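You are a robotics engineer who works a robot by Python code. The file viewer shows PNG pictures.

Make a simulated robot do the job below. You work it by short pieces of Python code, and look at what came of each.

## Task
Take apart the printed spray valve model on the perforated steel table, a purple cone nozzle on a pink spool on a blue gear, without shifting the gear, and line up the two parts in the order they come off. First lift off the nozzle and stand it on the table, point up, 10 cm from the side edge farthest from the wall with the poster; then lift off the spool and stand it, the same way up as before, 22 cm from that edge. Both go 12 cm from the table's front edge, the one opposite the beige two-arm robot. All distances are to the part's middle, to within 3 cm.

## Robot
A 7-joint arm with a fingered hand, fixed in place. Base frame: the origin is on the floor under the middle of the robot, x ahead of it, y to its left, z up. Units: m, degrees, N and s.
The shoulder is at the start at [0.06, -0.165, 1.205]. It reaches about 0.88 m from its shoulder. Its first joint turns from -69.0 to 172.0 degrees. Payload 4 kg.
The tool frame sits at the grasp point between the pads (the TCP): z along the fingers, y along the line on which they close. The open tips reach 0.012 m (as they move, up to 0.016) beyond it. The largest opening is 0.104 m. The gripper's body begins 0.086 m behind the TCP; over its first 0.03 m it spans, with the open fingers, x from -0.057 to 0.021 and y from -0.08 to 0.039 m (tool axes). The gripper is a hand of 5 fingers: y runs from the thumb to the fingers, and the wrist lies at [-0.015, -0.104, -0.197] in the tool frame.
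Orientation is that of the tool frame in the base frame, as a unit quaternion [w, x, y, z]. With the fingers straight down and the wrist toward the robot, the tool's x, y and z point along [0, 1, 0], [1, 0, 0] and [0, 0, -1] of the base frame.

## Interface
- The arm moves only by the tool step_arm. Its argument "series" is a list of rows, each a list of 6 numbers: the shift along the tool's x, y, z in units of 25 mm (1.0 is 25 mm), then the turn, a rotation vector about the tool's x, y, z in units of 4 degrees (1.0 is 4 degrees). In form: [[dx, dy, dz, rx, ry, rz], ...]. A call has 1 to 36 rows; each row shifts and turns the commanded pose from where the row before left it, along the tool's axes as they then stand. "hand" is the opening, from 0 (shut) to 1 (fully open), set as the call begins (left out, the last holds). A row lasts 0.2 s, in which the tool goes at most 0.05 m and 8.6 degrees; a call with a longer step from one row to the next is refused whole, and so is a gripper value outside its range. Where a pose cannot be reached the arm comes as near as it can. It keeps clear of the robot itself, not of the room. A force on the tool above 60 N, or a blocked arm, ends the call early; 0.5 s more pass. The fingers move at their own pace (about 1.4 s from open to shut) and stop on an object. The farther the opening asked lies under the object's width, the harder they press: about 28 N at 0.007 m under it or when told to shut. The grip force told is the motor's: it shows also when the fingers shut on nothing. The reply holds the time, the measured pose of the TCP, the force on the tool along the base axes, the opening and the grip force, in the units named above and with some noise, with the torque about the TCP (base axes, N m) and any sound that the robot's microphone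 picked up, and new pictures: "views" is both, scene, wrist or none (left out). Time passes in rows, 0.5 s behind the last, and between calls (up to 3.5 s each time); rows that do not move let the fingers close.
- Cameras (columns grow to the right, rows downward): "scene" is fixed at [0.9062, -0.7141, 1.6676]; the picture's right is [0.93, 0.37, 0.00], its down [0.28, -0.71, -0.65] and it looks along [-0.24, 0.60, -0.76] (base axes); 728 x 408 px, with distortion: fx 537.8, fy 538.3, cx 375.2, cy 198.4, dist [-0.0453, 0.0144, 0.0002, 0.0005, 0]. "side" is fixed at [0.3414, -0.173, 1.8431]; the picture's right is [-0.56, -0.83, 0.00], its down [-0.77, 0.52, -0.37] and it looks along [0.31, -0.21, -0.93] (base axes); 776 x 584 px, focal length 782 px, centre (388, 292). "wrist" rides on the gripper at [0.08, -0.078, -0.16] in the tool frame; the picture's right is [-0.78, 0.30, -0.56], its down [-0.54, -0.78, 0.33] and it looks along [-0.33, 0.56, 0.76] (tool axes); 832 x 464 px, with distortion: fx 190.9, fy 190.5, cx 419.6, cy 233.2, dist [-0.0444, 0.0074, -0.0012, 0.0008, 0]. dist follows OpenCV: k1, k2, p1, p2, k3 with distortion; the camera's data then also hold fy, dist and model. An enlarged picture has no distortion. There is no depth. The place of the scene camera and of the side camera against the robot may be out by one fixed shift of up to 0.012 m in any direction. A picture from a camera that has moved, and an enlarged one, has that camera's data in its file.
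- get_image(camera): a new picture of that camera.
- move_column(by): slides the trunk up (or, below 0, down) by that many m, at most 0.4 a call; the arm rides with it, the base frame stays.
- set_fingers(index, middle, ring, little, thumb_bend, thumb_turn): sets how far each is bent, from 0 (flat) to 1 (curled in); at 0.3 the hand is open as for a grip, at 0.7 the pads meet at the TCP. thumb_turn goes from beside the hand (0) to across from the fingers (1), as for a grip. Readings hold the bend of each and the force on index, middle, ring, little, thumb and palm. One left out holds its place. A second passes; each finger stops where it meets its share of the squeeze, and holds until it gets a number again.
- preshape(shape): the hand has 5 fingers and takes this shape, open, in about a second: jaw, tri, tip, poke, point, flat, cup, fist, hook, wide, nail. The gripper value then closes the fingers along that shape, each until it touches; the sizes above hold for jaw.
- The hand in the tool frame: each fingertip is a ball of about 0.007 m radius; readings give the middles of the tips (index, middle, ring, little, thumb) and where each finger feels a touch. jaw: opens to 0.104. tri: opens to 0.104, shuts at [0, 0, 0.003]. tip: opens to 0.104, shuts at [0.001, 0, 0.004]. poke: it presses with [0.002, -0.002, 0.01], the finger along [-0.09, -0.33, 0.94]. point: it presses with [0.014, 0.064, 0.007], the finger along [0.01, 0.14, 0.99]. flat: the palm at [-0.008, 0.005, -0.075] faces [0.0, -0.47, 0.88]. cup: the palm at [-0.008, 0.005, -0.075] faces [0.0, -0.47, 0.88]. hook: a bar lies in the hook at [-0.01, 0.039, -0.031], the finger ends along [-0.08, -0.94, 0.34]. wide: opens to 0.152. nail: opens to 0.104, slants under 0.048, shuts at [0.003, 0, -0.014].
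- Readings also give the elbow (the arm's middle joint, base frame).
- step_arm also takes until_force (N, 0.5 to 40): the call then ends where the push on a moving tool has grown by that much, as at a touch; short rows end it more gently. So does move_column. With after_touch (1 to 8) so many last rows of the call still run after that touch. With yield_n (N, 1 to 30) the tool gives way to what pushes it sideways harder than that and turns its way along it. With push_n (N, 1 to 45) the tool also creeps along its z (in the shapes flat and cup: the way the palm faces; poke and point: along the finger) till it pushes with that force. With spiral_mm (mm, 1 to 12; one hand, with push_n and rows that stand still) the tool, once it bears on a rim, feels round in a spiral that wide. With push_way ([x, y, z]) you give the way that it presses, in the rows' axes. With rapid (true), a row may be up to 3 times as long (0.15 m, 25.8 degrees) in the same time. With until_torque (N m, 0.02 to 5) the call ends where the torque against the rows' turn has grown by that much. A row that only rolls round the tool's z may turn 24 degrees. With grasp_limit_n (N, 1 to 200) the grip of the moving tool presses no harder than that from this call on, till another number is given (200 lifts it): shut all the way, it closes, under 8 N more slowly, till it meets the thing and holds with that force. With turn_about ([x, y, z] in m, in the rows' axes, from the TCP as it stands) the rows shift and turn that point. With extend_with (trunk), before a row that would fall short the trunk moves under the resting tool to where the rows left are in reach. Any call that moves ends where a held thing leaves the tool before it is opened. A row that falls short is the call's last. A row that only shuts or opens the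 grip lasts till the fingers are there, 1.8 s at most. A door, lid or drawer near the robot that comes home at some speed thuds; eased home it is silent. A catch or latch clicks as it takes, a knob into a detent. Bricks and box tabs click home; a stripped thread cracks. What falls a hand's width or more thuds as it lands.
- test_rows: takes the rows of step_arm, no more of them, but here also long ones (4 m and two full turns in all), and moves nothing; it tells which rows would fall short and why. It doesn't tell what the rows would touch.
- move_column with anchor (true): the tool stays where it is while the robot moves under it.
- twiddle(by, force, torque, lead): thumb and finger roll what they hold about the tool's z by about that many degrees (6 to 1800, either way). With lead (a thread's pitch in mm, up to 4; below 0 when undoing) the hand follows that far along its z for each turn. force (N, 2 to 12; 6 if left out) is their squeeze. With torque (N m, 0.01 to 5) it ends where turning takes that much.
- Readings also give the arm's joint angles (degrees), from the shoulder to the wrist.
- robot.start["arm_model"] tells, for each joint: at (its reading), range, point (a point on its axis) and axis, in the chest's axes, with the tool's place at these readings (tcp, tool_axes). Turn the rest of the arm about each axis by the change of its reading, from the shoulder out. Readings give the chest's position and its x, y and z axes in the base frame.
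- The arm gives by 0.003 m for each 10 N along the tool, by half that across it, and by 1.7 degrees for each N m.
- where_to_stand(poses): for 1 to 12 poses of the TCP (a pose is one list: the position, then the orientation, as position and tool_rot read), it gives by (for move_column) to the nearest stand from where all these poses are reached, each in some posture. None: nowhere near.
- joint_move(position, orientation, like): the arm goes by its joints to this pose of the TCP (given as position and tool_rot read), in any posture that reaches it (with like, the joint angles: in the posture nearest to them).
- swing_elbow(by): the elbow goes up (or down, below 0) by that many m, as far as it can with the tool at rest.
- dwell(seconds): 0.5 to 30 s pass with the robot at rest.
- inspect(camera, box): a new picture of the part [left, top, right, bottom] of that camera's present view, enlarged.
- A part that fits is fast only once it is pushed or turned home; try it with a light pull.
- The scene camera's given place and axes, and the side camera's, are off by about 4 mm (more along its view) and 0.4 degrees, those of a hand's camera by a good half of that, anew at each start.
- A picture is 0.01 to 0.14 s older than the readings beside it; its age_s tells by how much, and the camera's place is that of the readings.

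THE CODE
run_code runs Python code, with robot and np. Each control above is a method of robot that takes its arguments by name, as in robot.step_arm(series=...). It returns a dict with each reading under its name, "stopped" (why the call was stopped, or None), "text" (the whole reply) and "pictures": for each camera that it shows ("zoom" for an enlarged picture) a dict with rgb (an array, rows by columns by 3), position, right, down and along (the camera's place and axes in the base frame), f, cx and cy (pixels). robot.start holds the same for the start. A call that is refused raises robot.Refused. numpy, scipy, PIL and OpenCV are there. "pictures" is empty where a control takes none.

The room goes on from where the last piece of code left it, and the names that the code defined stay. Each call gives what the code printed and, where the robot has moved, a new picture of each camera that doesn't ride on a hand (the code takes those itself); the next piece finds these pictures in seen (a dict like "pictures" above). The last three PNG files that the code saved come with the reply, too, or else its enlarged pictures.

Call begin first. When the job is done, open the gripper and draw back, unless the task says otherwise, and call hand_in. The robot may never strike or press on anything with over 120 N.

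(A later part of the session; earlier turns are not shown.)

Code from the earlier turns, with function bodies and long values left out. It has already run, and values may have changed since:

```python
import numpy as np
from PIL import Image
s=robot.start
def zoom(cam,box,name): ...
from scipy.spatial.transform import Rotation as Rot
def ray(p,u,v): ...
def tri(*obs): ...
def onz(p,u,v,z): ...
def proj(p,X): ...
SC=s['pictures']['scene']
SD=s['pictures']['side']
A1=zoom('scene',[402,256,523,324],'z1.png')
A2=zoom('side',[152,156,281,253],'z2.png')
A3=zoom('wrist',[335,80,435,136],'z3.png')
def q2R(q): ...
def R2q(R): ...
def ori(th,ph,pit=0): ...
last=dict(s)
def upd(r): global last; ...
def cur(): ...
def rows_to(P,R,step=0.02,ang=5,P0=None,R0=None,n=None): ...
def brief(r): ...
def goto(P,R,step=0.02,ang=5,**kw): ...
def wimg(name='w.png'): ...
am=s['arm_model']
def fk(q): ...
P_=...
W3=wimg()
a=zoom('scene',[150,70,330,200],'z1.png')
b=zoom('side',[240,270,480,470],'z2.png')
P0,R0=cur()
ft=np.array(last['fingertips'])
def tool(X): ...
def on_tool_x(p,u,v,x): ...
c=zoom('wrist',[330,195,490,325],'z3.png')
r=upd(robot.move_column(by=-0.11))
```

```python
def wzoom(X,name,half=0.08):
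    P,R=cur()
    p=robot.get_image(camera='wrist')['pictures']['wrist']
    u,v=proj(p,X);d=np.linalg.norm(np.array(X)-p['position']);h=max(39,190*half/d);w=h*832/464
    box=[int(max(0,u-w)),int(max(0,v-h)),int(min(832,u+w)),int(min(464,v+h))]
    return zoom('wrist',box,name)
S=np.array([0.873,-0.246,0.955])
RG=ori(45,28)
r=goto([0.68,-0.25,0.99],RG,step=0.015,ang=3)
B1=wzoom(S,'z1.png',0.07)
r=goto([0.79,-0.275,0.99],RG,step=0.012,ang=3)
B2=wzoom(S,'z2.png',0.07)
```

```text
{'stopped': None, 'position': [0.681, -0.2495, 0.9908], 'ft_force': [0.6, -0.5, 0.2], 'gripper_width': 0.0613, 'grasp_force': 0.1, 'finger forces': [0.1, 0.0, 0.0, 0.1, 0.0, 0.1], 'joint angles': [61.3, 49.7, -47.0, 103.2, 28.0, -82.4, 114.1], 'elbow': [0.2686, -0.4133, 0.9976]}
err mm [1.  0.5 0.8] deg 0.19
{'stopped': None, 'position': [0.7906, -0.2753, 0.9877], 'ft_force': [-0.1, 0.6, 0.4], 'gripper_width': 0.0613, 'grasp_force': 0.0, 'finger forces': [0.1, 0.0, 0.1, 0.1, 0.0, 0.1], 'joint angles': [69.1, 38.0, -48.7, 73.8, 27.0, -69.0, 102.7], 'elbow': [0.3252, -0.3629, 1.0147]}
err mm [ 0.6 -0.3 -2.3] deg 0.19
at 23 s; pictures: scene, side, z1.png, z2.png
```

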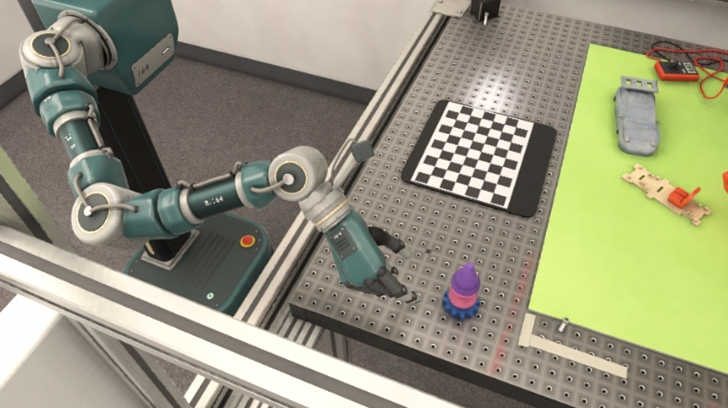

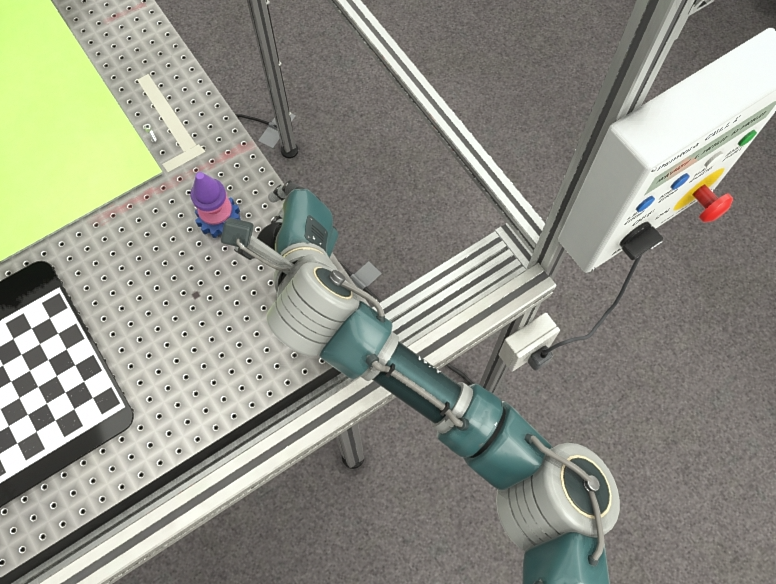

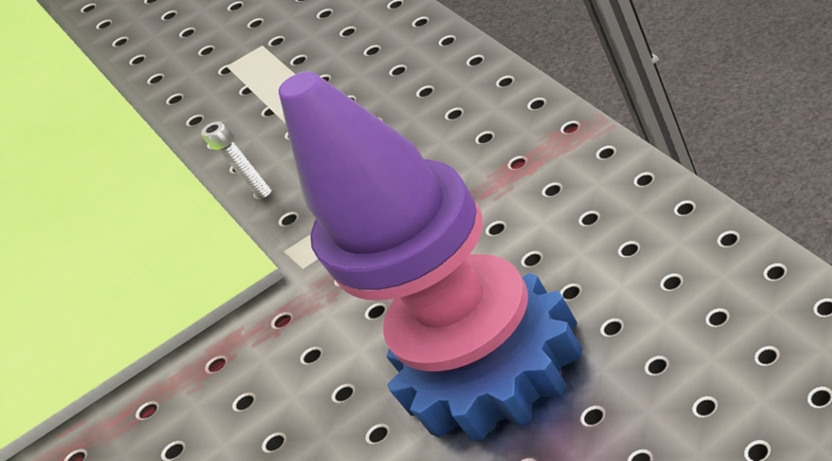

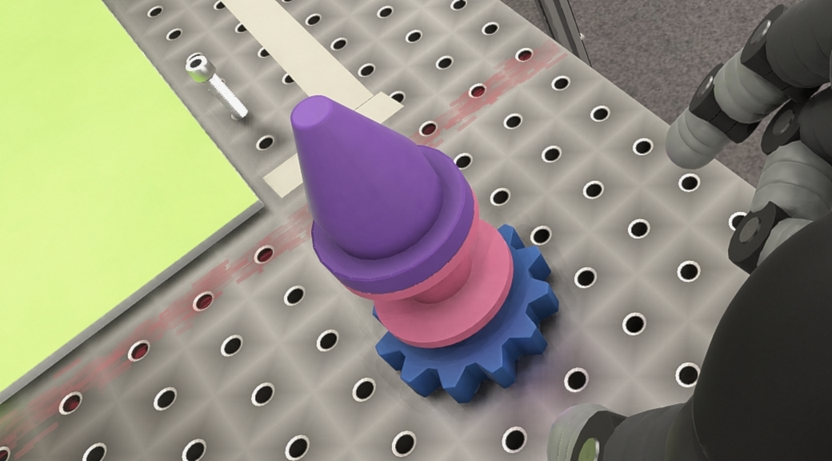

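```python
from PIL import ImageDraw
def shifted(p,d=(-0.001,0.007,0.010)):
    q=dict(p);q['position']=np.array(p['position'])+np.array(d);return q
A1s,A2s=shifted(A1),shifted(A2)
print('tip wrist',tri((B1,299,84),(B2,311,110),(c,249,103),(A3,498,97)))
print('tip fixed',tri((A1s,405,55),(A2s,289,118)))
print('tip all',tri((B1,299,84),(B2,311,110),(A1s,405,55),(A2s,289,118)))
print('hole',tri((B1,282,320),(B2,264,254)),tri((B1,282,320),(B2,264,254),(A2s,167,138)))
print('hole',tri((B1,593,416),(B2,576,379)))
def overlay(p,C,circles,name,scale=1):
    im=Image.fromarray(p['rgb']).convert('RGB');im=im.resize((im.width*scale,im.height*scale),Image.LANCZOS);d=ImageDraw.Draw(im)
    for r_,z_ in circles:
        for t in np.linspace(0,2*np.pi,60,endpoint=False):
            u,v=proj(p,[C[0]+r_*np.cos(t),C[1]+r_*np.sin(t),z_])*scale
            d.ellipse([u-1,v-1,u+1,v+1],fill=(255,255,0))
    im.save(name)
from scipy.optimize import least_squares
def fitc(p,pts,C):
    def f(x): return [np.linalg.norm(onz2(p,u,v,x[1])[:2]-C)-x[0] for u,v in pts]
    return least_squares(f,[0.02,0.95]).x.round(4)
def onz2(p,u,v,z):
    o,d=ray(p,u,v);return o+d*(z-o[2])/d[2]
for nm,pp in (('z1.png',B1),('z2.png',B2)):
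    Image.fromarray(pp['rgb'][40:460,250:620]).resize((1110,1260),Image.LANCZOS).save(nm)
```

```text
tip wrist (array([ 0.8797, -0.2411,  1.0096]), [0.0002, 0.001, 0.0007, 0.0006])
tip fixed (array([ 0.8726, -0.2463,  1.0122]), [0.0013, 0.0013])
tip all (array([ 0.8735, -0.2435,  1.0127]), [0.0031, 0.0031, 0.004, 0.0021])
hole (array([ 0.9661, -0.199 ,  0.892 ]), [0.0001, 0.0001]) (array([ 0.9384, -0.2103,  0.919 ]), [0.0121, 0.0078, 0.019])
hole (array([ 0.8334, -0.2513,  0.8935]), [0.0004, 0.0004])
at 23 s; pictures: z1.png, z2.png
```

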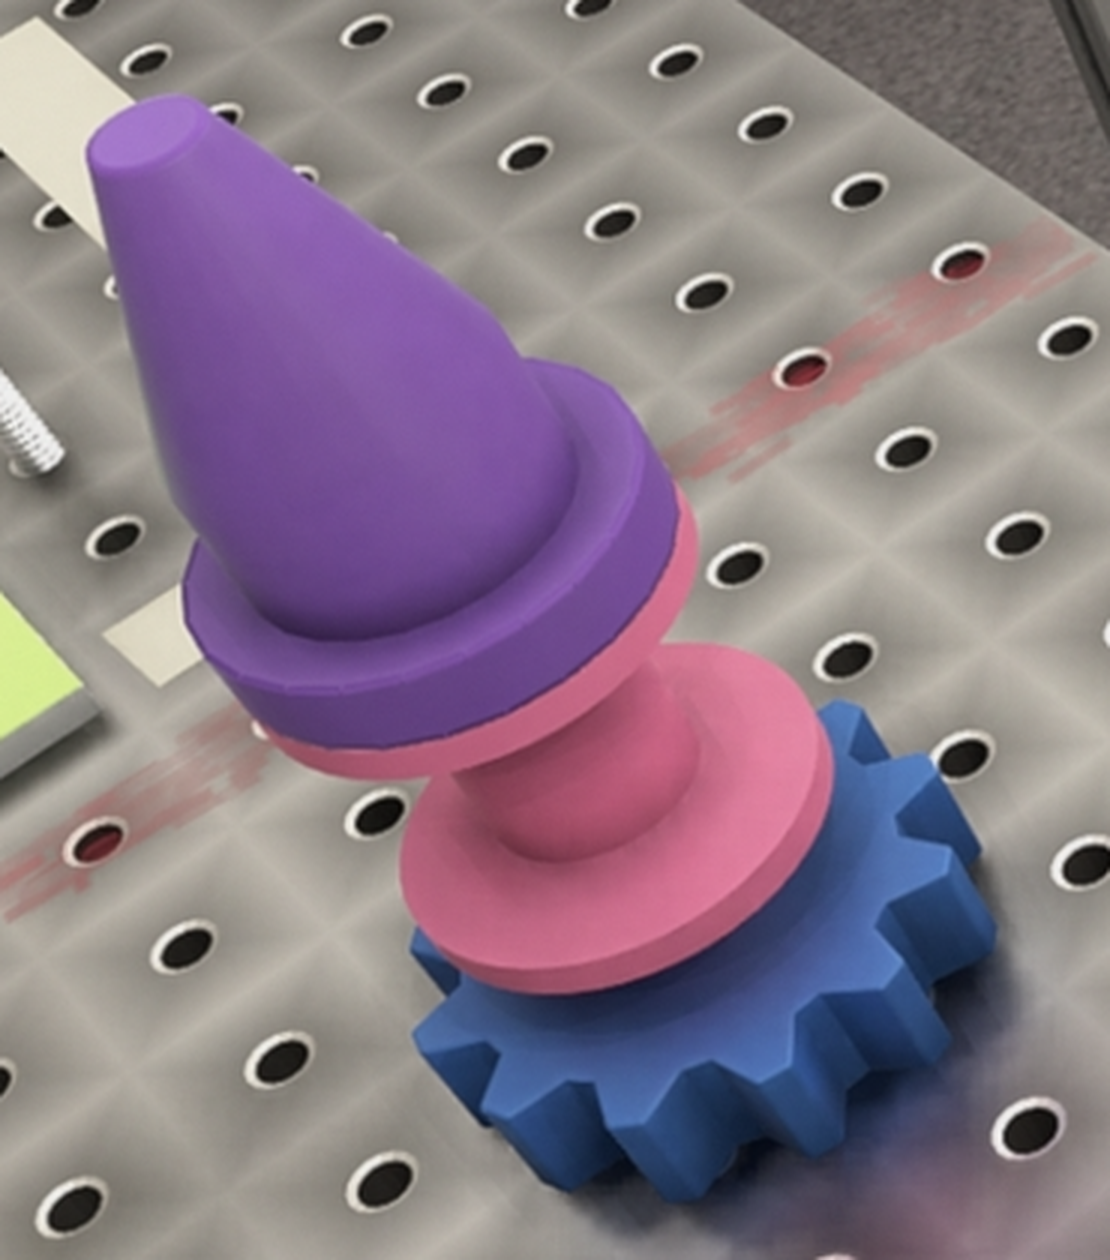

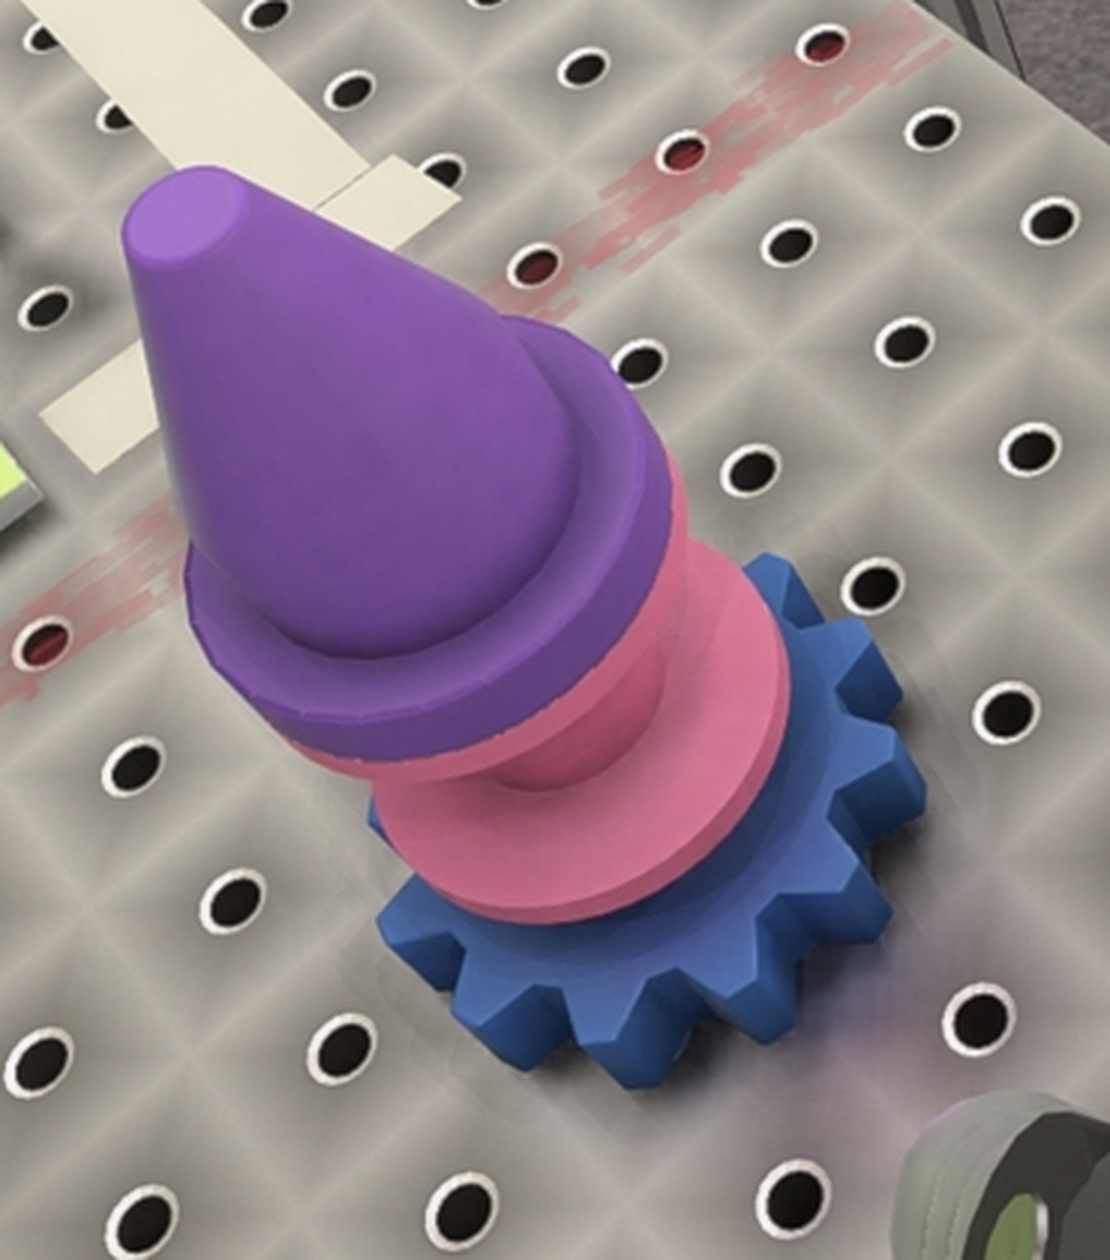

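```python
C=tri((B1,299.3,84),(B2,311.5,112))[0];print(C)
def cv(pts): return [(250+u/3,40+v/3) for u,v in pts]
for nm,p1,p2 in [
 ('tip',[(90,150),(150,98),(205,110),(130,176),(190,148)],[(123,230),(200,167),(248,200),(165,272),(225,245)]),
 ('cone base',[(255,605),(350,640),(450,615),(540,545),(578,465)],[(270,625),(370,658),(470,630),(550,555),(578,470)]),
 ('rim top',[(183,600),(240,678),(340,692),(480,645),(600,545),(643,450),(600,380)],[(187,590),(250,697),(370,718),(500,675),(610,555),(640,440),(580,340)]),
 ('rim bot',[(270,728),(380,748),(500,712),(610,640),(678,530)],[(290,735),(400,760),(520,720),(620,635),(672,510)]),
 ('flange bot',[(290,758),(400,779),(520,745),(630,672),(696,550)],[(310,762),(410,781),(530,742),(630,660),(686,540)]),
 ('waist base',[(500,835),(560,860),(650,828),(697,755)],[(495,775),(550,791),(620,755),(662,685)]),
 ('low flange top',[(401,860),(450,945),(540,968),(680,925),(790,830),(820,740),(760,660)],[(375,810),(440,885),(540,907),(680,850),(770,735),(770,610)]),
 ('low flange bot',[(470,975),(560,994),(690,955),(800,860),(833,770)],[(460,905),(550,923),(680,870),(775,760)]),
 ('gear top',[(414,1035),(490,1112),(630,1124),(780,1097),(893,970),(945,850),(925,758)],[(378,920),(462,1015),(595,1045),(735,1000),(848,885),(888,740)]),
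 ('gear bot',[(572,1190),(680,1202),(830,1152),(945,1050),(995,935)],[(525,1069),(640,1088),(775,1040),(885,930),(925,805)])]:
    print(nm,fitc(B1,cv(p1),C[:2]),fitc(B2,cv(p2),C[:2]))
P0,R0=cur();ft=np.array(last['fingertips'])
a=zoom('scene',[370,230,490,325],'z1.png')
b=zoom('side',[180,150,320,255],'z2.png')
for i in (0,4):
    X=P0+R0@ft[i];print(i,X.round(4),proj(shifted(a),X).round(),proj(shifted(b),X).round(),proj(B2,X).round())
```

```text
[ 0.8807 -0.2414  1.0092]
tip [0.2875 1.1595] [0.0055 1.0089]
cone base [0.0165 0.9641] [0.0167 0.9634]
rim top [0.0226 0.9638] [0.0227 0.9632]
rim bot [0.0231 0.9565] [0.0228 0.9551]
flange bot [0.023 0.952] [0.0236 0.9523]
waist base [0.0113 0.9257] [0.011 0.924]
low flange top [0.0226 0.9222] [0.0232 0.9212]
low flange bot [0.0229 0.9185] [0.0233 0.9179]
gear top [0.0305 0.9044] [0.031  0.9033]
gear bot [0.0302 0.8908] [0.031  0.8895]
0 [ 0.8108 -0.3073  0.984 ] [304. 277.] [513. 275.] [706. 149.]
4 [ 0.7746 -0.24    0.9861] [270.  91.] [333. 542.] [600. 443.]
at 23 s; pictures: z1.png, z2.png
```

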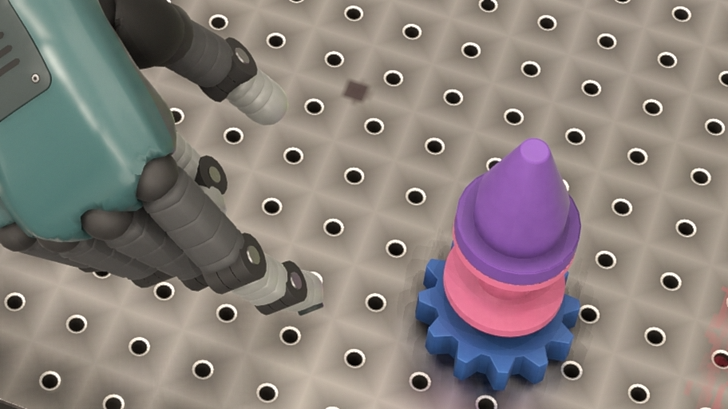

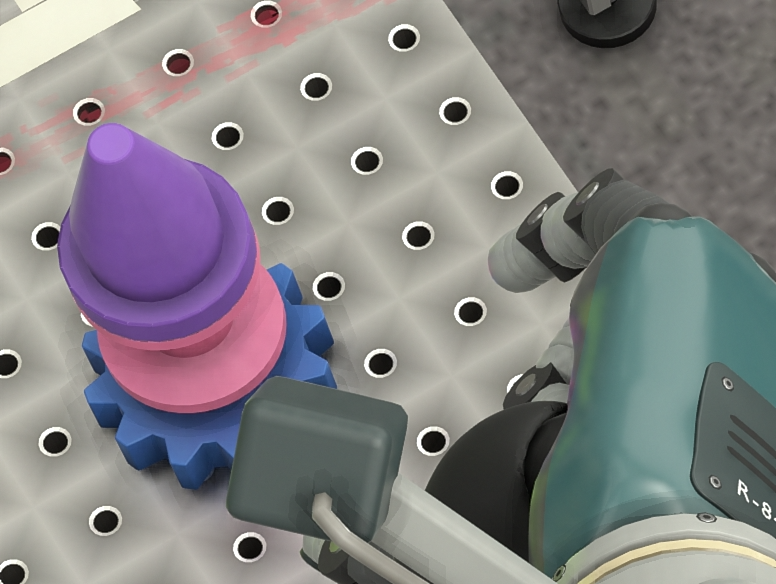

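```python
OFF=np.array([0,-0.0005,0.0035])
def tcp_for(G,R): return np.array(G)-R@OFF
fwd=np.array([np.cos(np.radians(28)),np.sin(np.radians(28)),0]);rgt=RG[:,1].copy()
AX=np.array([0.876,-0.244,0])
G=AX+[0,0,0.980]
r=goto(tcp_for(G-0.05*fwd,RG),RG,step=0.008,ang=3,hand=0.7)
r=goto(tcp_for(G-0.006*fwd,RG),RG,step=0.005,ang=3,until_force=3)
def views(X,half=0.05):
    w_=wzoom(X,'z1.png',half)
    out=[w_]
    for cam,pp,nm,hh in (('scene',SC,'z2.png',(61,34)),('side',SD,'z3.png',(65,49))):
        u,v=proj(shifted(pp),X)
        out.append(zoom(cam,[int(u-hh[0]),int(v-hh[1]),int(u+hh[0]),int(v+hh[1])],nm))
    P0,R0=cur();ft=np.array(last['fingertips'])
    for i in (0,4):
        Xf=P0+R0@ft[i];print(i,Xf.round(4),proj(out[0],Xf).round(),proj(shifted(out[1]),Xf).round(),proj(shifted(out[2]),Xf).round())
    return out
V=views(G,0.055)
```

```text
{'stopped': None, 'position': [0.8297, -0.2695, 0.9844], 'ft_force': [0.5, 0.1, -0.3], 'gripper_width': 0.073, 'grasp_force': 0.1, 'finger forces': [0.0, 0.0, 0.0, 0.0, 0.0, 0.0], 'joint angles': [72.6, 31.3, -49.2, 60.8, 25.7, -63.8, 99.3], 'elbow': [0.3477, -0.3308, 1.0236]}
err mm [-0.2 -0.4  1.9] deg 0.19
{'stopped': None, 'position': [0.8668, -0.2486, 0.9793], 'ft_force': [0.2, 0.5, 0.5], 'gripper_width': 0.073, 'grasp_force': 0.1, 'finger forces': [0.1, 0.1, 0.1, 0.1, 0.0, 0.0], 'joint angles': [77.3, 22.4, -49.9, 44.9, 23.8, -58.1, 97.1], 'elbow': [0.3719, -0.2803, 1.0436]}
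err mm [-2.  -0.2 -3.2] deg 0.35
0 [ 0.8892 -0.2862  0.9771] [501. 100.] [368. 367.] [537. 162.]
4 [ 0.8482 -0.2089  0.977 ] [390. 429.] [295.  77.] [313. 482.]
at 28 s; pictures: scene, side, z1.png, z2.png, z3.png
```

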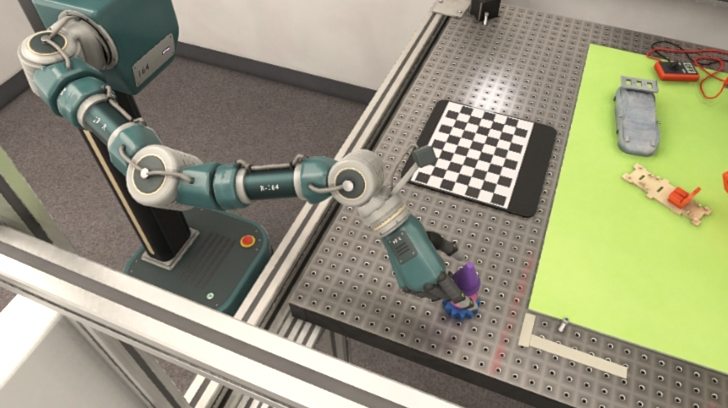

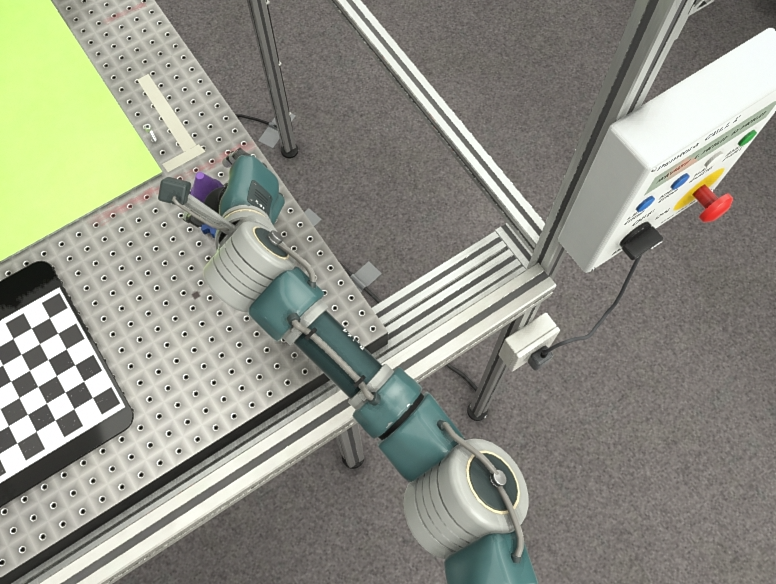

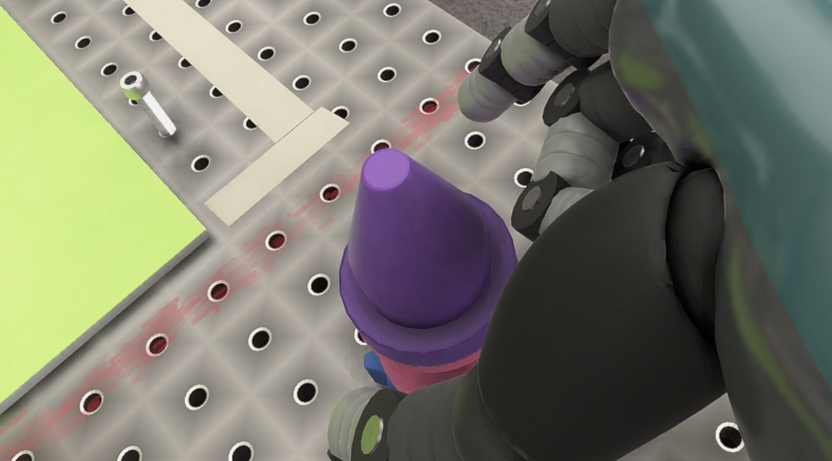

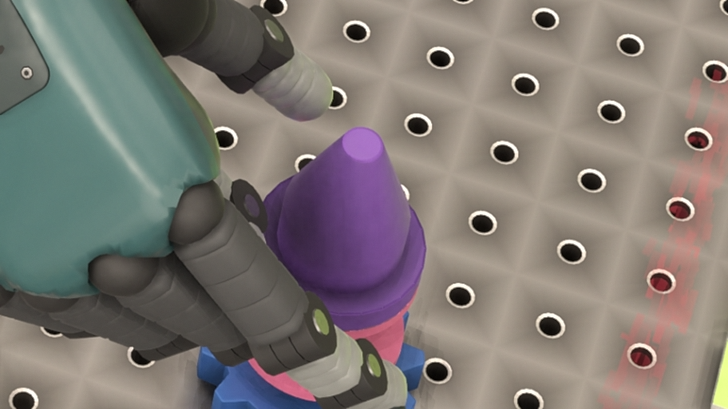

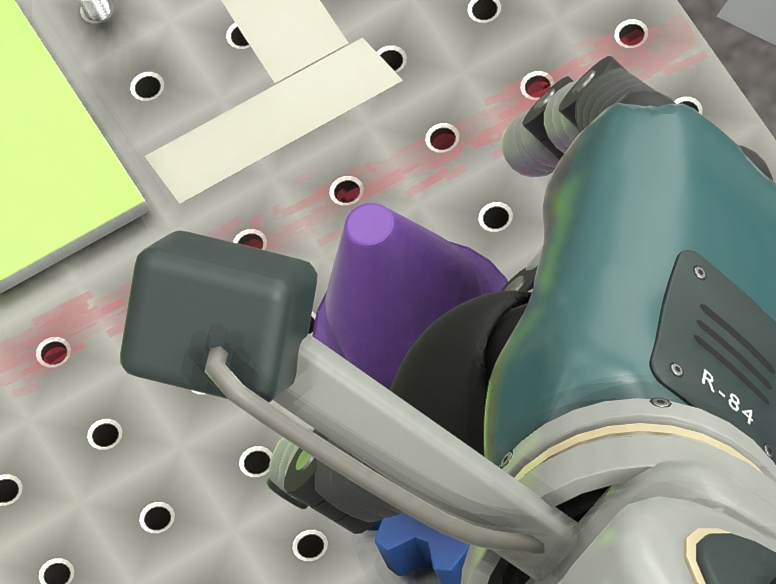

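```python
P0,R0=cur();ft=np.array(last['fingertips'])
XI,XT=P0+R0@ft[0],P0+R0@ft[4]
def corr(p,obs):
    ds=[]
    for X,uv in obs:
        o,d=ray(p,*uv);v=X-o;ds.append(v-d*(v@d))
    print('  shifts',np.round(np.array(ds)*1000,1).tolist())
    return shifted(p,np.mean(ds,0))
Vw=corr(V[0],[(XI,(485,95)),(XT,(366,428))])
Vs=corr(shifted(V[1]),[(XI,(378,383)),(XT,(301,91))])
Vd=corr(shifted(V[2]),[(XI,(535,146))])
print(tri((Vw,386,169),(Vs,362,144),(Vd,370,224)))
print(tri((Vw,386,169),(Vs,362,144)),tri((Vd,370,224),(Vs,362,144)))
print('raw wrist',tri((V[0],386,169),(B1,299.3,84),(B2,311.5,112)))
print('fixed',tri((shifted(V[2]),370,224),(shifted(V[1]),362,144)))
print('mid',(XI+XT)/2)
```

```text
shifts [[-3.6, -2.2, -1.3], [-3.4, -3.3, -1.3]]
  shifts [[-3.3, 2.5, 1.5], [-2.6, 2.3, 1.8]]
  shifts [[-2.7, 1.4, -1.9]]
(array([ 0.8692, -0.244 ,  1.013 ]), [0.0001, 0.0002, 0.0001])
(array([ 0.8692, -0.244 ,  1.013 ]), [0.0002, 0.0002]) (array([ 0.8692, -0.244 ,  1.013 ]), [0.0001, 0.0001])
raw wrist (array([ 0.8739, -0.241 ,  1.0136]), [0.0006, 0.0009, 0.0011])
fixed (array([ 0.8728, -0.2462,  1.0122]), [0.0011, 0.0011])
mid [ 0.86871654 -0.24754073  0.97703454]
at 28 s; pictures: none, as the robot has not moved
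```

```python
AX=np.array([0.8695,-0.244,0])
dS=Vs['position']-V[1]['position'];dD=Vd['position']-V[2]['position'];dW=R0.T@(Vw['position']-V[0]['position'])
print(dS,dD,dW)
A1c,A2c=shifted(A1,dS),shifted(A2,dD)
B2c=shifted(B2,RG@dW);B1c=shifted(B1,RG@dW)
print(tri((A1c,405,55),(A2c,289,118),(B2c,311.5,112),(B1c,299.3,84)))
rings=[(0.0053,1.013),(0.016,0.9685),(0.022,0.9685),(0.022,0.961),(0.022,0.957),(0.022,0.928),(0.022,0.924),(0.0295,0.910),(0.0295,0.897)]
overlay(A1c,(0.8692,-0.244),rings,'z1.png',2)
overlay(B1c,tri((B2c,311.5,112),(B1c,299.3,84),(A1c,405,55))[0],rings,'z2.png',2)
G=AX+[0,0,0.9775]
r=goto(tcp_for(G,RG),RG,step=0.002,ang=3)
```

```text
[-0.00391944  0.00939055  0.01168154] [-0.00372934  0.00838715  0.00808493] [-0.00403076  0.0007807  -0.00217641]
(array([ 0.8693, -0.2438,  1.013 ]), [0.0007, 0.0002, 0.0013, 0.0011])
{'stopped': None, 'position': [0.8684, -0.2457, 0.9826], 'ft_force': [0.5, -0.2, 0.1], 'gripper_width': 0.073, 'grasp_force': 0.1, 'finger forces': [0.0, 0.0, 0.1, 0.0, 0.1, 0.0], 'joint angles': [77.5, 22.3, -49.8, 44.7, 24.3, -58.1, 96.4], 'elbow': [0.3756, -0.2813, 1.0444]}
err mm [ 0.9 -0.1  2.6] deg 0.24
at 29 s; pictures: scene, side, z1.png, z2.png
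```

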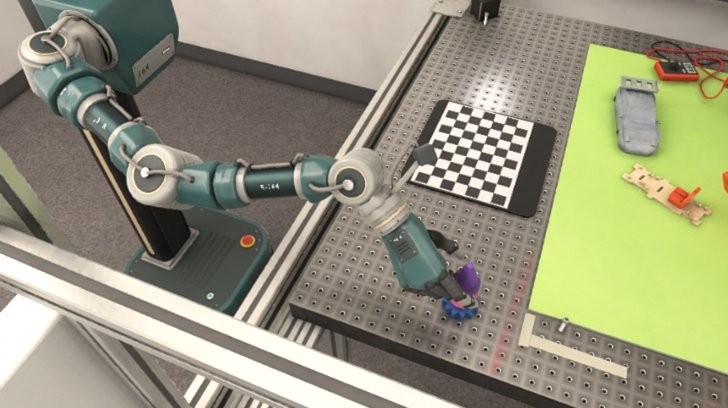

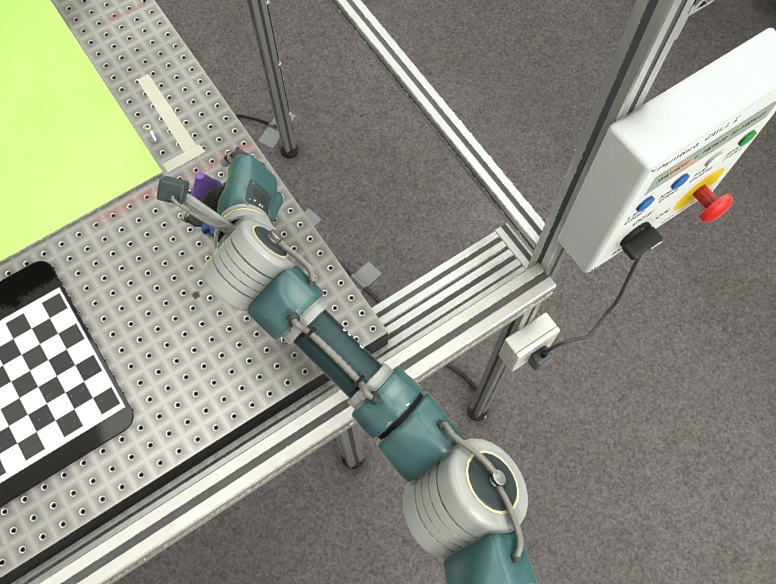

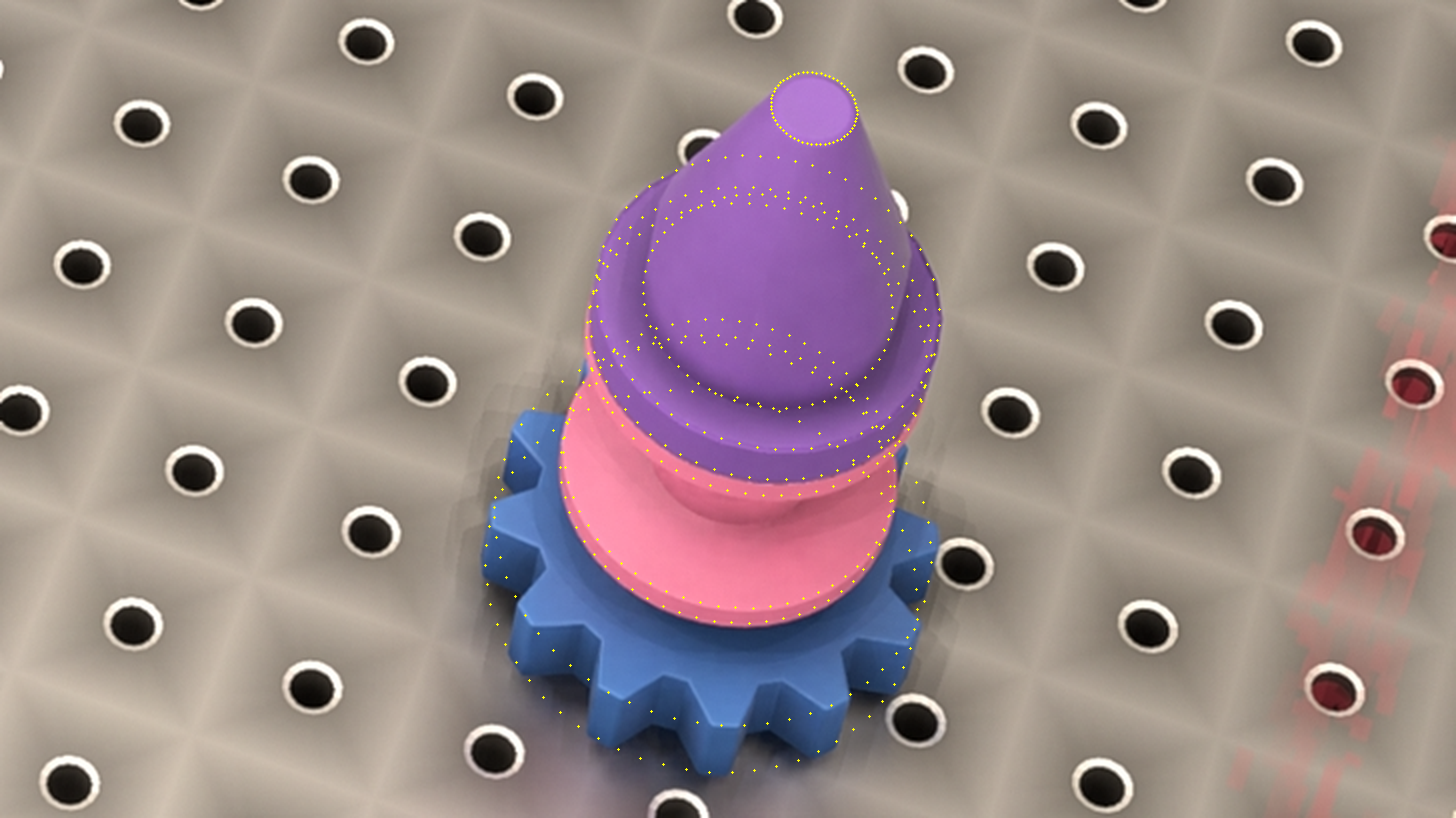

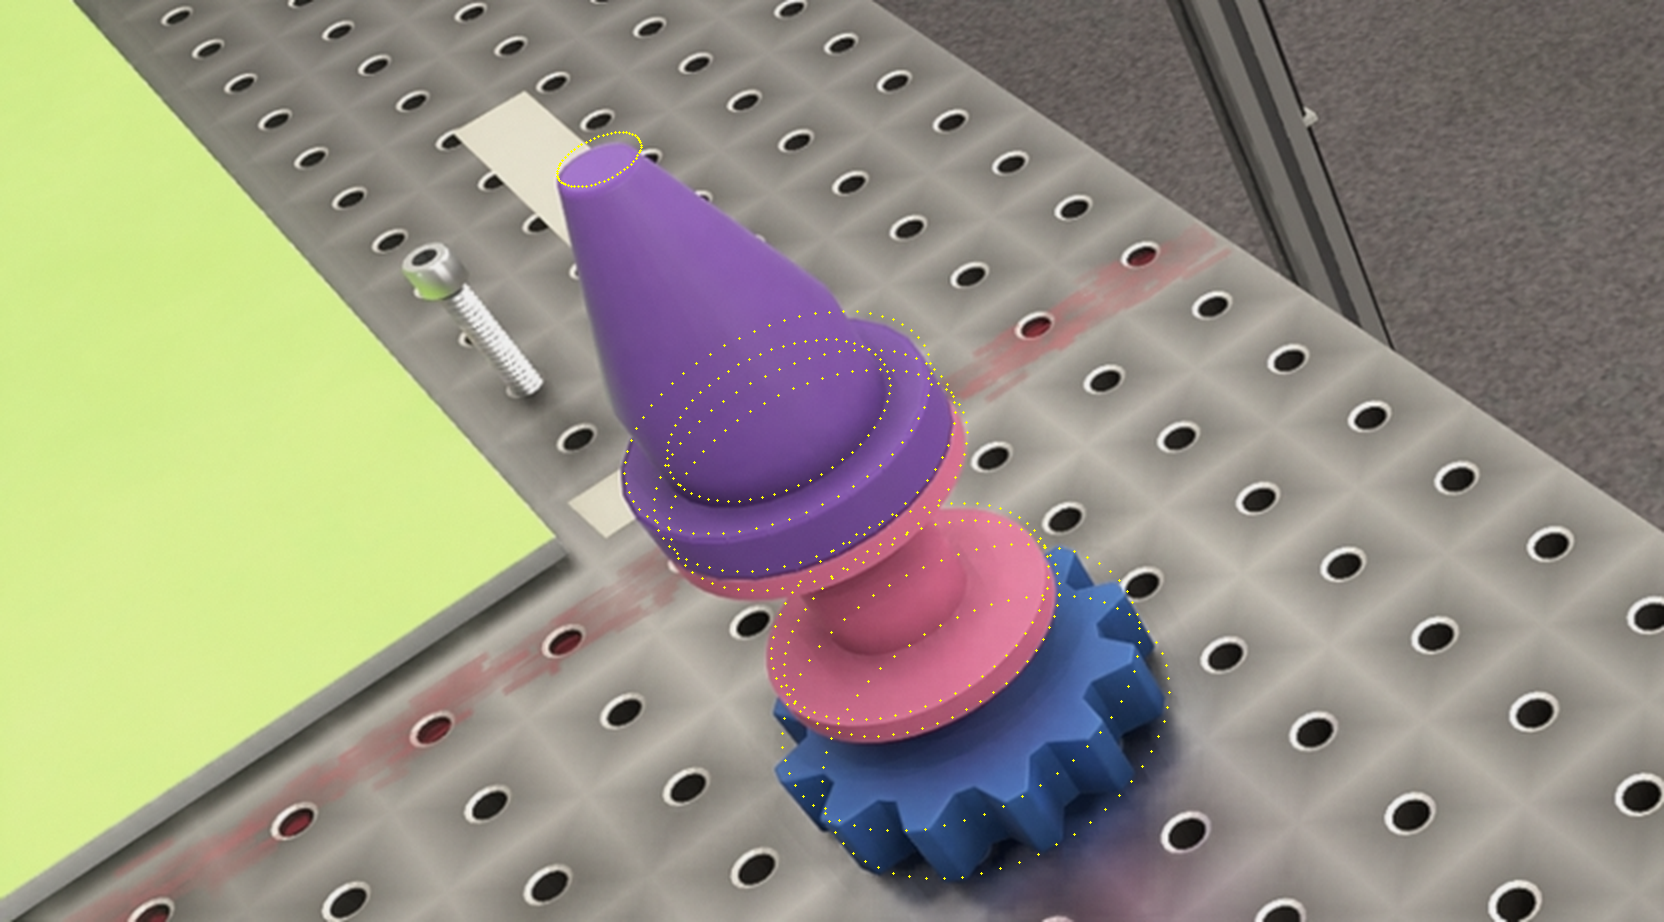

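```python
r=upd(robot.dwell(seconds=0.5));brief(r);print(r['chest position'])
def mid():
    P0,R0=cur();ft=np.array(last['fingertips']);return P0+R0@((ft[0]+ft[4])/2)
def nudge(d,n=2,still=2,**kw):
    P0,R0=cur();dd=R0.T@np.array(d,float)/n/0.025
    r=upd(robot.step_arm(series=[[float(x) for x in dd]+[0,0,0]]*n+[[0]*6]*still,**kw));return r
G=AX+[0,0,0.9772]
r=nudge(tcp_for(G,RG)-cur()[0],hand=0.5,still=4);brief(r);print(r['chest position'],mid().round(4),r['fingertips'])
r=upd(robot.dwell(seconds=0.5));print(r['position'],r['chest position'],mid().round(4))
V=views(G,0.045)
```

```text
{'stopped': None, 'position': [0.8684, -0.2458, 0.9824], 'ft_force': [-0.4, 0.9, -0.2], 'gripper_width': 0.073, 'grasp_force': 0.0, 'finger forces': [0.0, 0.0, 0.0, 0.0, 0.0, 0.0], 'joint angles': [77.5, 22.3, -49.8, 44.7, 24.3, -58.0, 96.4], 'elbow': [0.3756, -0.2813, 1.0444]}
[0.0039, -0.0027, 1.1003]
{'stopped': None, 'position': [0.8674, -0.2454, 0.9791], 'ft_force': [-0.3, -0.1, 0.7], 'gripper_width': 0.0504, 'grasp_force': 0.0, 'finger forces': [0.0, 0.0, 0.0, 0.1, 0.0, 0.1], 'joint angles': [77.0, 22.5, -49.8, 45.3, 24.1, -58.1, 96.7], 'elbow': [0.3742, -0.2823, 1.0421]}
[0.0039, -0.0027, 1.1003] [ 0.8692 -0.2438  0.9767] [[0.0001, 0.0326, 0.0038], [-0.009, -0.0044, -0.0467], [-0.0253, -0.0075, -0.0552], [-0.0356, -0.0085, -0.0604], [-0.0002, -0.0337, 0.0029]]
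[0.8674, -0.2453, 0.9793] [0.0039, -0.0027, 1.1003] [ 0.8689 -0.2437  0.9768]
0 [ 0.8852 -0.2727  0.9767] [464.  94.] [397. 319.] [475. 177.]
4 [ 0.8527 -0.2146  0.977 ] [363. 403.] [335.  99.] [309. 423.]
at 31 s; pictures: scene, side, z1.png, z2.png, z3.png
```

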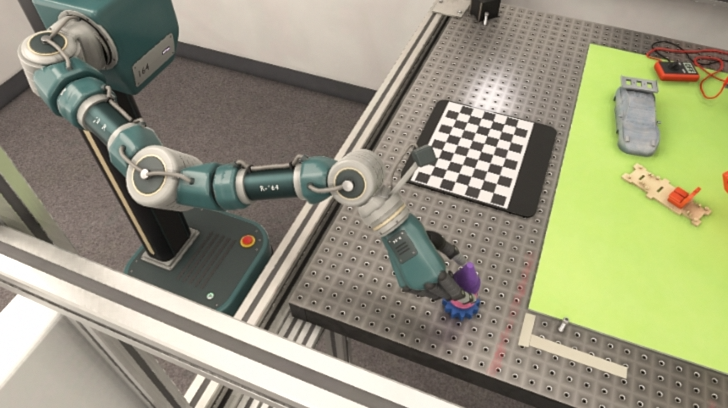

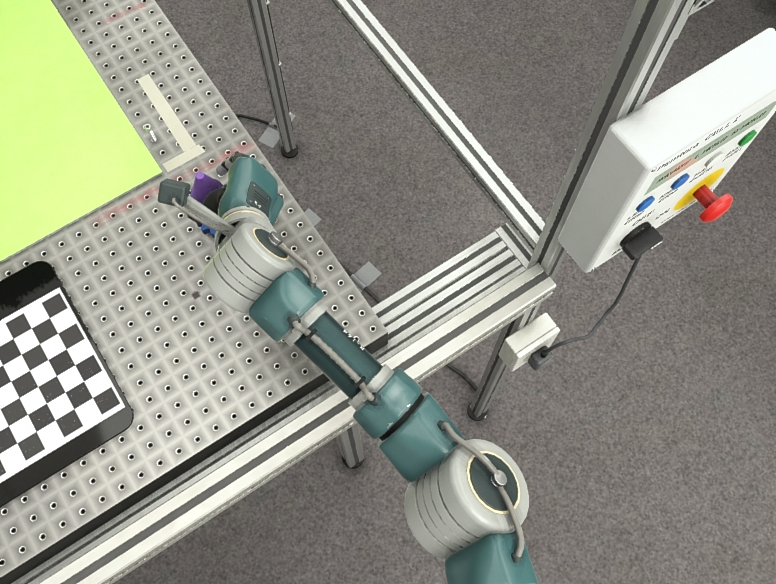

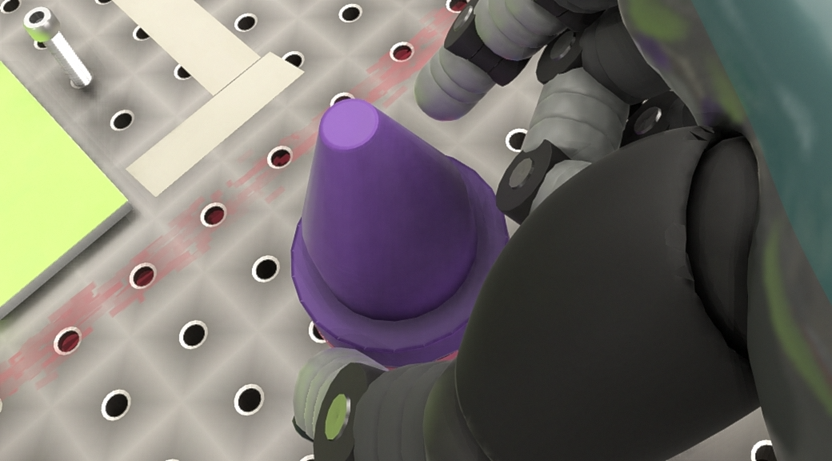

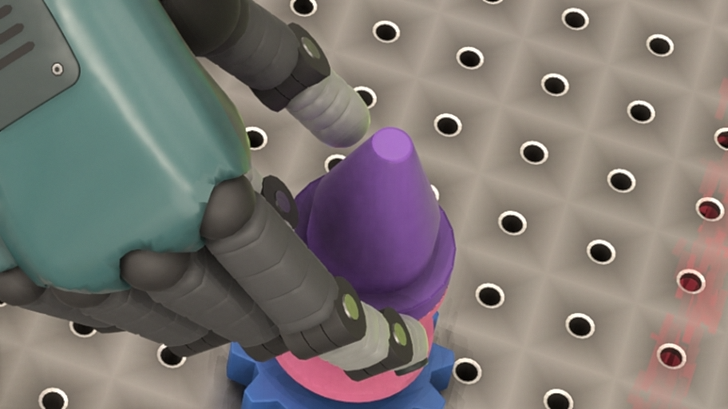

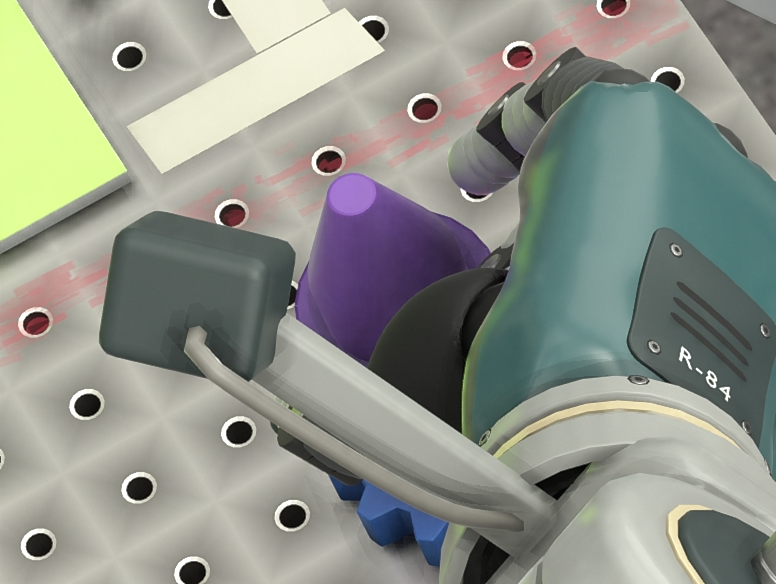

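```python
r=upd(robot.step_arm(series=[[0]*6]*10,hand=0.0,grasp_limit_n=6));print(r['text']);print(mid())
V=views(G,0.045)
```

```text
t: 34.1
position: [0.8673, -0.2454, 0.9794]
tool_rot: [-0.093, 0.897, 0.225, 0.37]
ft_force: [0.9, -0.3, 0.6]
mean force: [0.14, -0.1, 0.5]
moment: [-0.03, 0.0, -0.01]
gripper_width: 0.0278
grasp_force: 3.0
shape: tip
bend: [0.6, 0.97, 0.99, 1.0, 0.57, 1.0]
finger forces: [4.0, 0.1, 0.0, 0.0, 3.9, 0.0]
fingertips: [[-0.0009, 0.0187, 0.0032], [-0.0076, -0.0044, -0.0534], [-0.0251, -0.0069, -0.0607], [-0.0357, -0.0066, -0.0678], [-0.0002, -0.0242, 0.0027]]
touch: [[-0.0021, 0.0159, 0.0062], -, -, -, [-0.0012, -0.0196, 0.0022]]
joint angles: [77.0, 22.5, -49.8, 45.3, 24.1, -58.1, 96.7]
elbow: [0.3742, -0.2823, 1.0421]
joints allow a turn about the tool's z of: [20.0, -50.0]
trunk travel left (down, up): [-0.594, 0.316]
chest position: [0.0038, -0.0027, 1.1003]
chest axes: [[1.0, 0.0, -0.0036], [0.0, 1.0, 0.0024], [0.0036, -0.0024, 1.0]]
[ 0.8674911  -0.24217717  0.97692121]
0 [ 0.8776 -0.2611  0.9765] [453. 151.] [379. 272.] [445. 230.]
4 [ 0.8574 -0.2232  0.9774] [382. 349.] [344. 130.] [334. 385.]
at 34 s; pictures: scene, side, z1.png, z2.png, z3.png
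```

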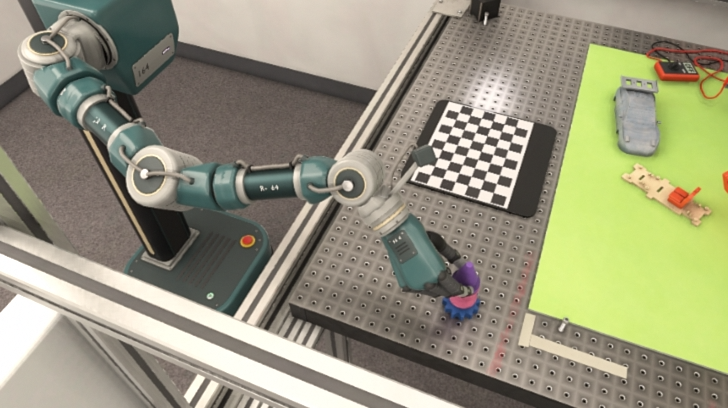

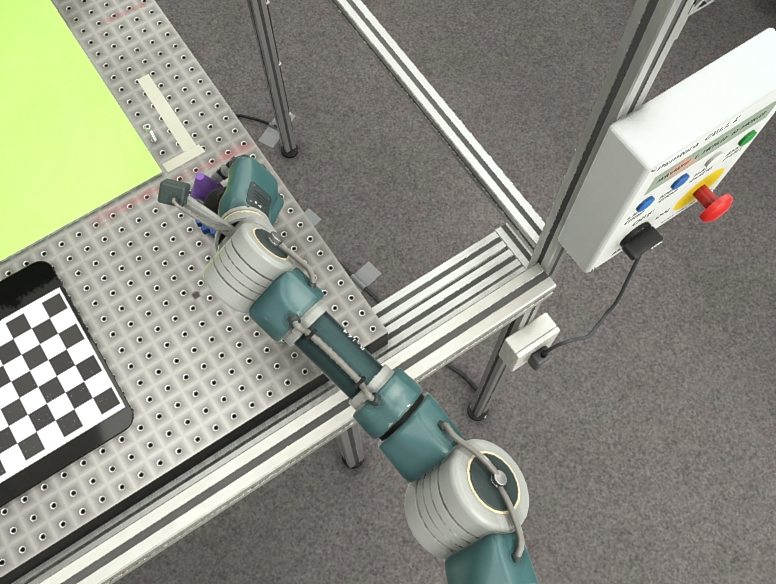

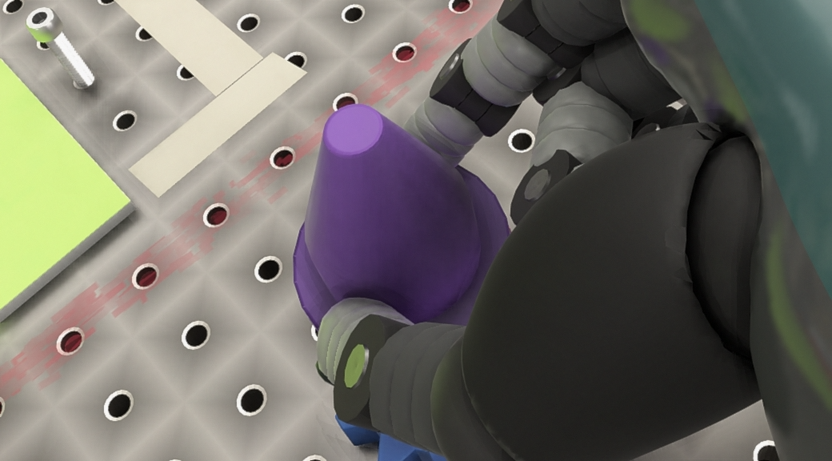

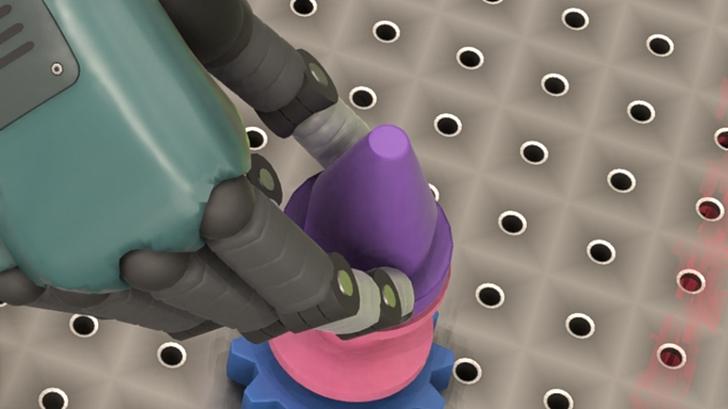

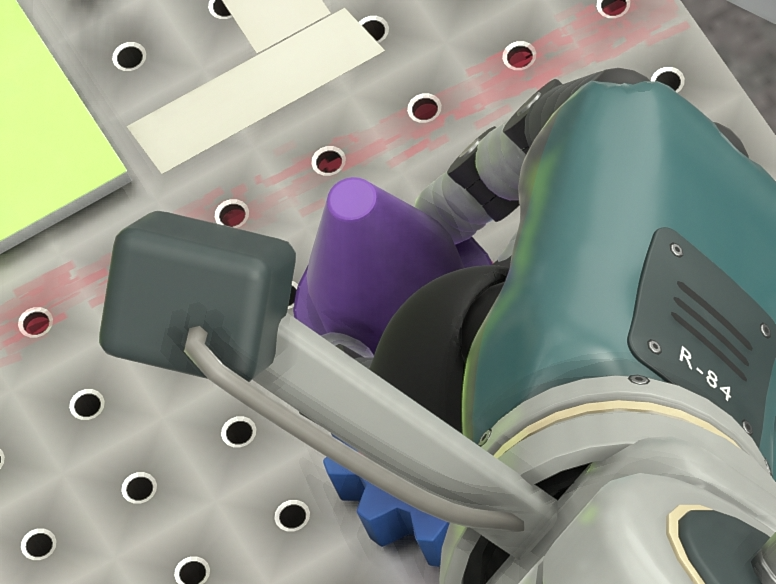

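```python
zN0=cur()[0][2]
r=nudge([0,0,0.012],n=8,still=3);print(r['text']);print(mid())
V=views(G,0.045)
```

```text
t: 36.4
position: [0.8667, -0.2447, 0.9939]
tool_rot: [-0.093, 0.897, 0.224, 0.37]
ft_force: [0.5, 0.3, -0.3]
mean force: [0.26, 0.21, 0.03]
moment: [-0.01, 0.0, 0.02]
gripper_width: 0.0278
grasp_force: 2.9
shape: tip
bend: [0.6, 0.97, 0.99, 1.0, 0.57, 1.0]
finger forces: [3.8, 0.1, 0.1, 0.1, 3.7, 0.0]
fingertips: [[-0.0009, 0.0187, 0.0032], [-0.0076, -0.0044, -0.0534], [-0.0251, -0.0069, -0.0607], [-0.0357, -0.0066, -0.0678], [-0.0002, -0.0242, 0.0027]]
touch: [[-0.0021, 0.0158, 0.0063], -, -, -, [-0.0006, -0.018, 0.003]]
joint angles: [78.2, 22.3, -49.3, 45.2, 24.4, -59.2, 95.9]
elbow: [0.3783, -0.2822, 1.0477]
joints allow a turn about the tool's z of: [20.0, -50.0]
trunk travel left (down, up): [-0.594, 0.316]
chest position: [0.0039, -0.0027, 1.1003]
chest axes: [[1.0, 0.0, -0.0038], [0.0, 1.0, 0.0025], [0.0038, -0.0025, 1.0]]
[ 0.86689642 -0.24147569  0.99142356]
0 [ 0.8769 -0.2604  0.991 ] [442. 117.] [385. 239.] [429. 200.]
4 [ 0.8569 -0.2225  0.9919] [367. 327.] [349.  95.] [316. 356.]
at 36 s; pictures: scene, side, z1.png, z2.png, z3.png
```

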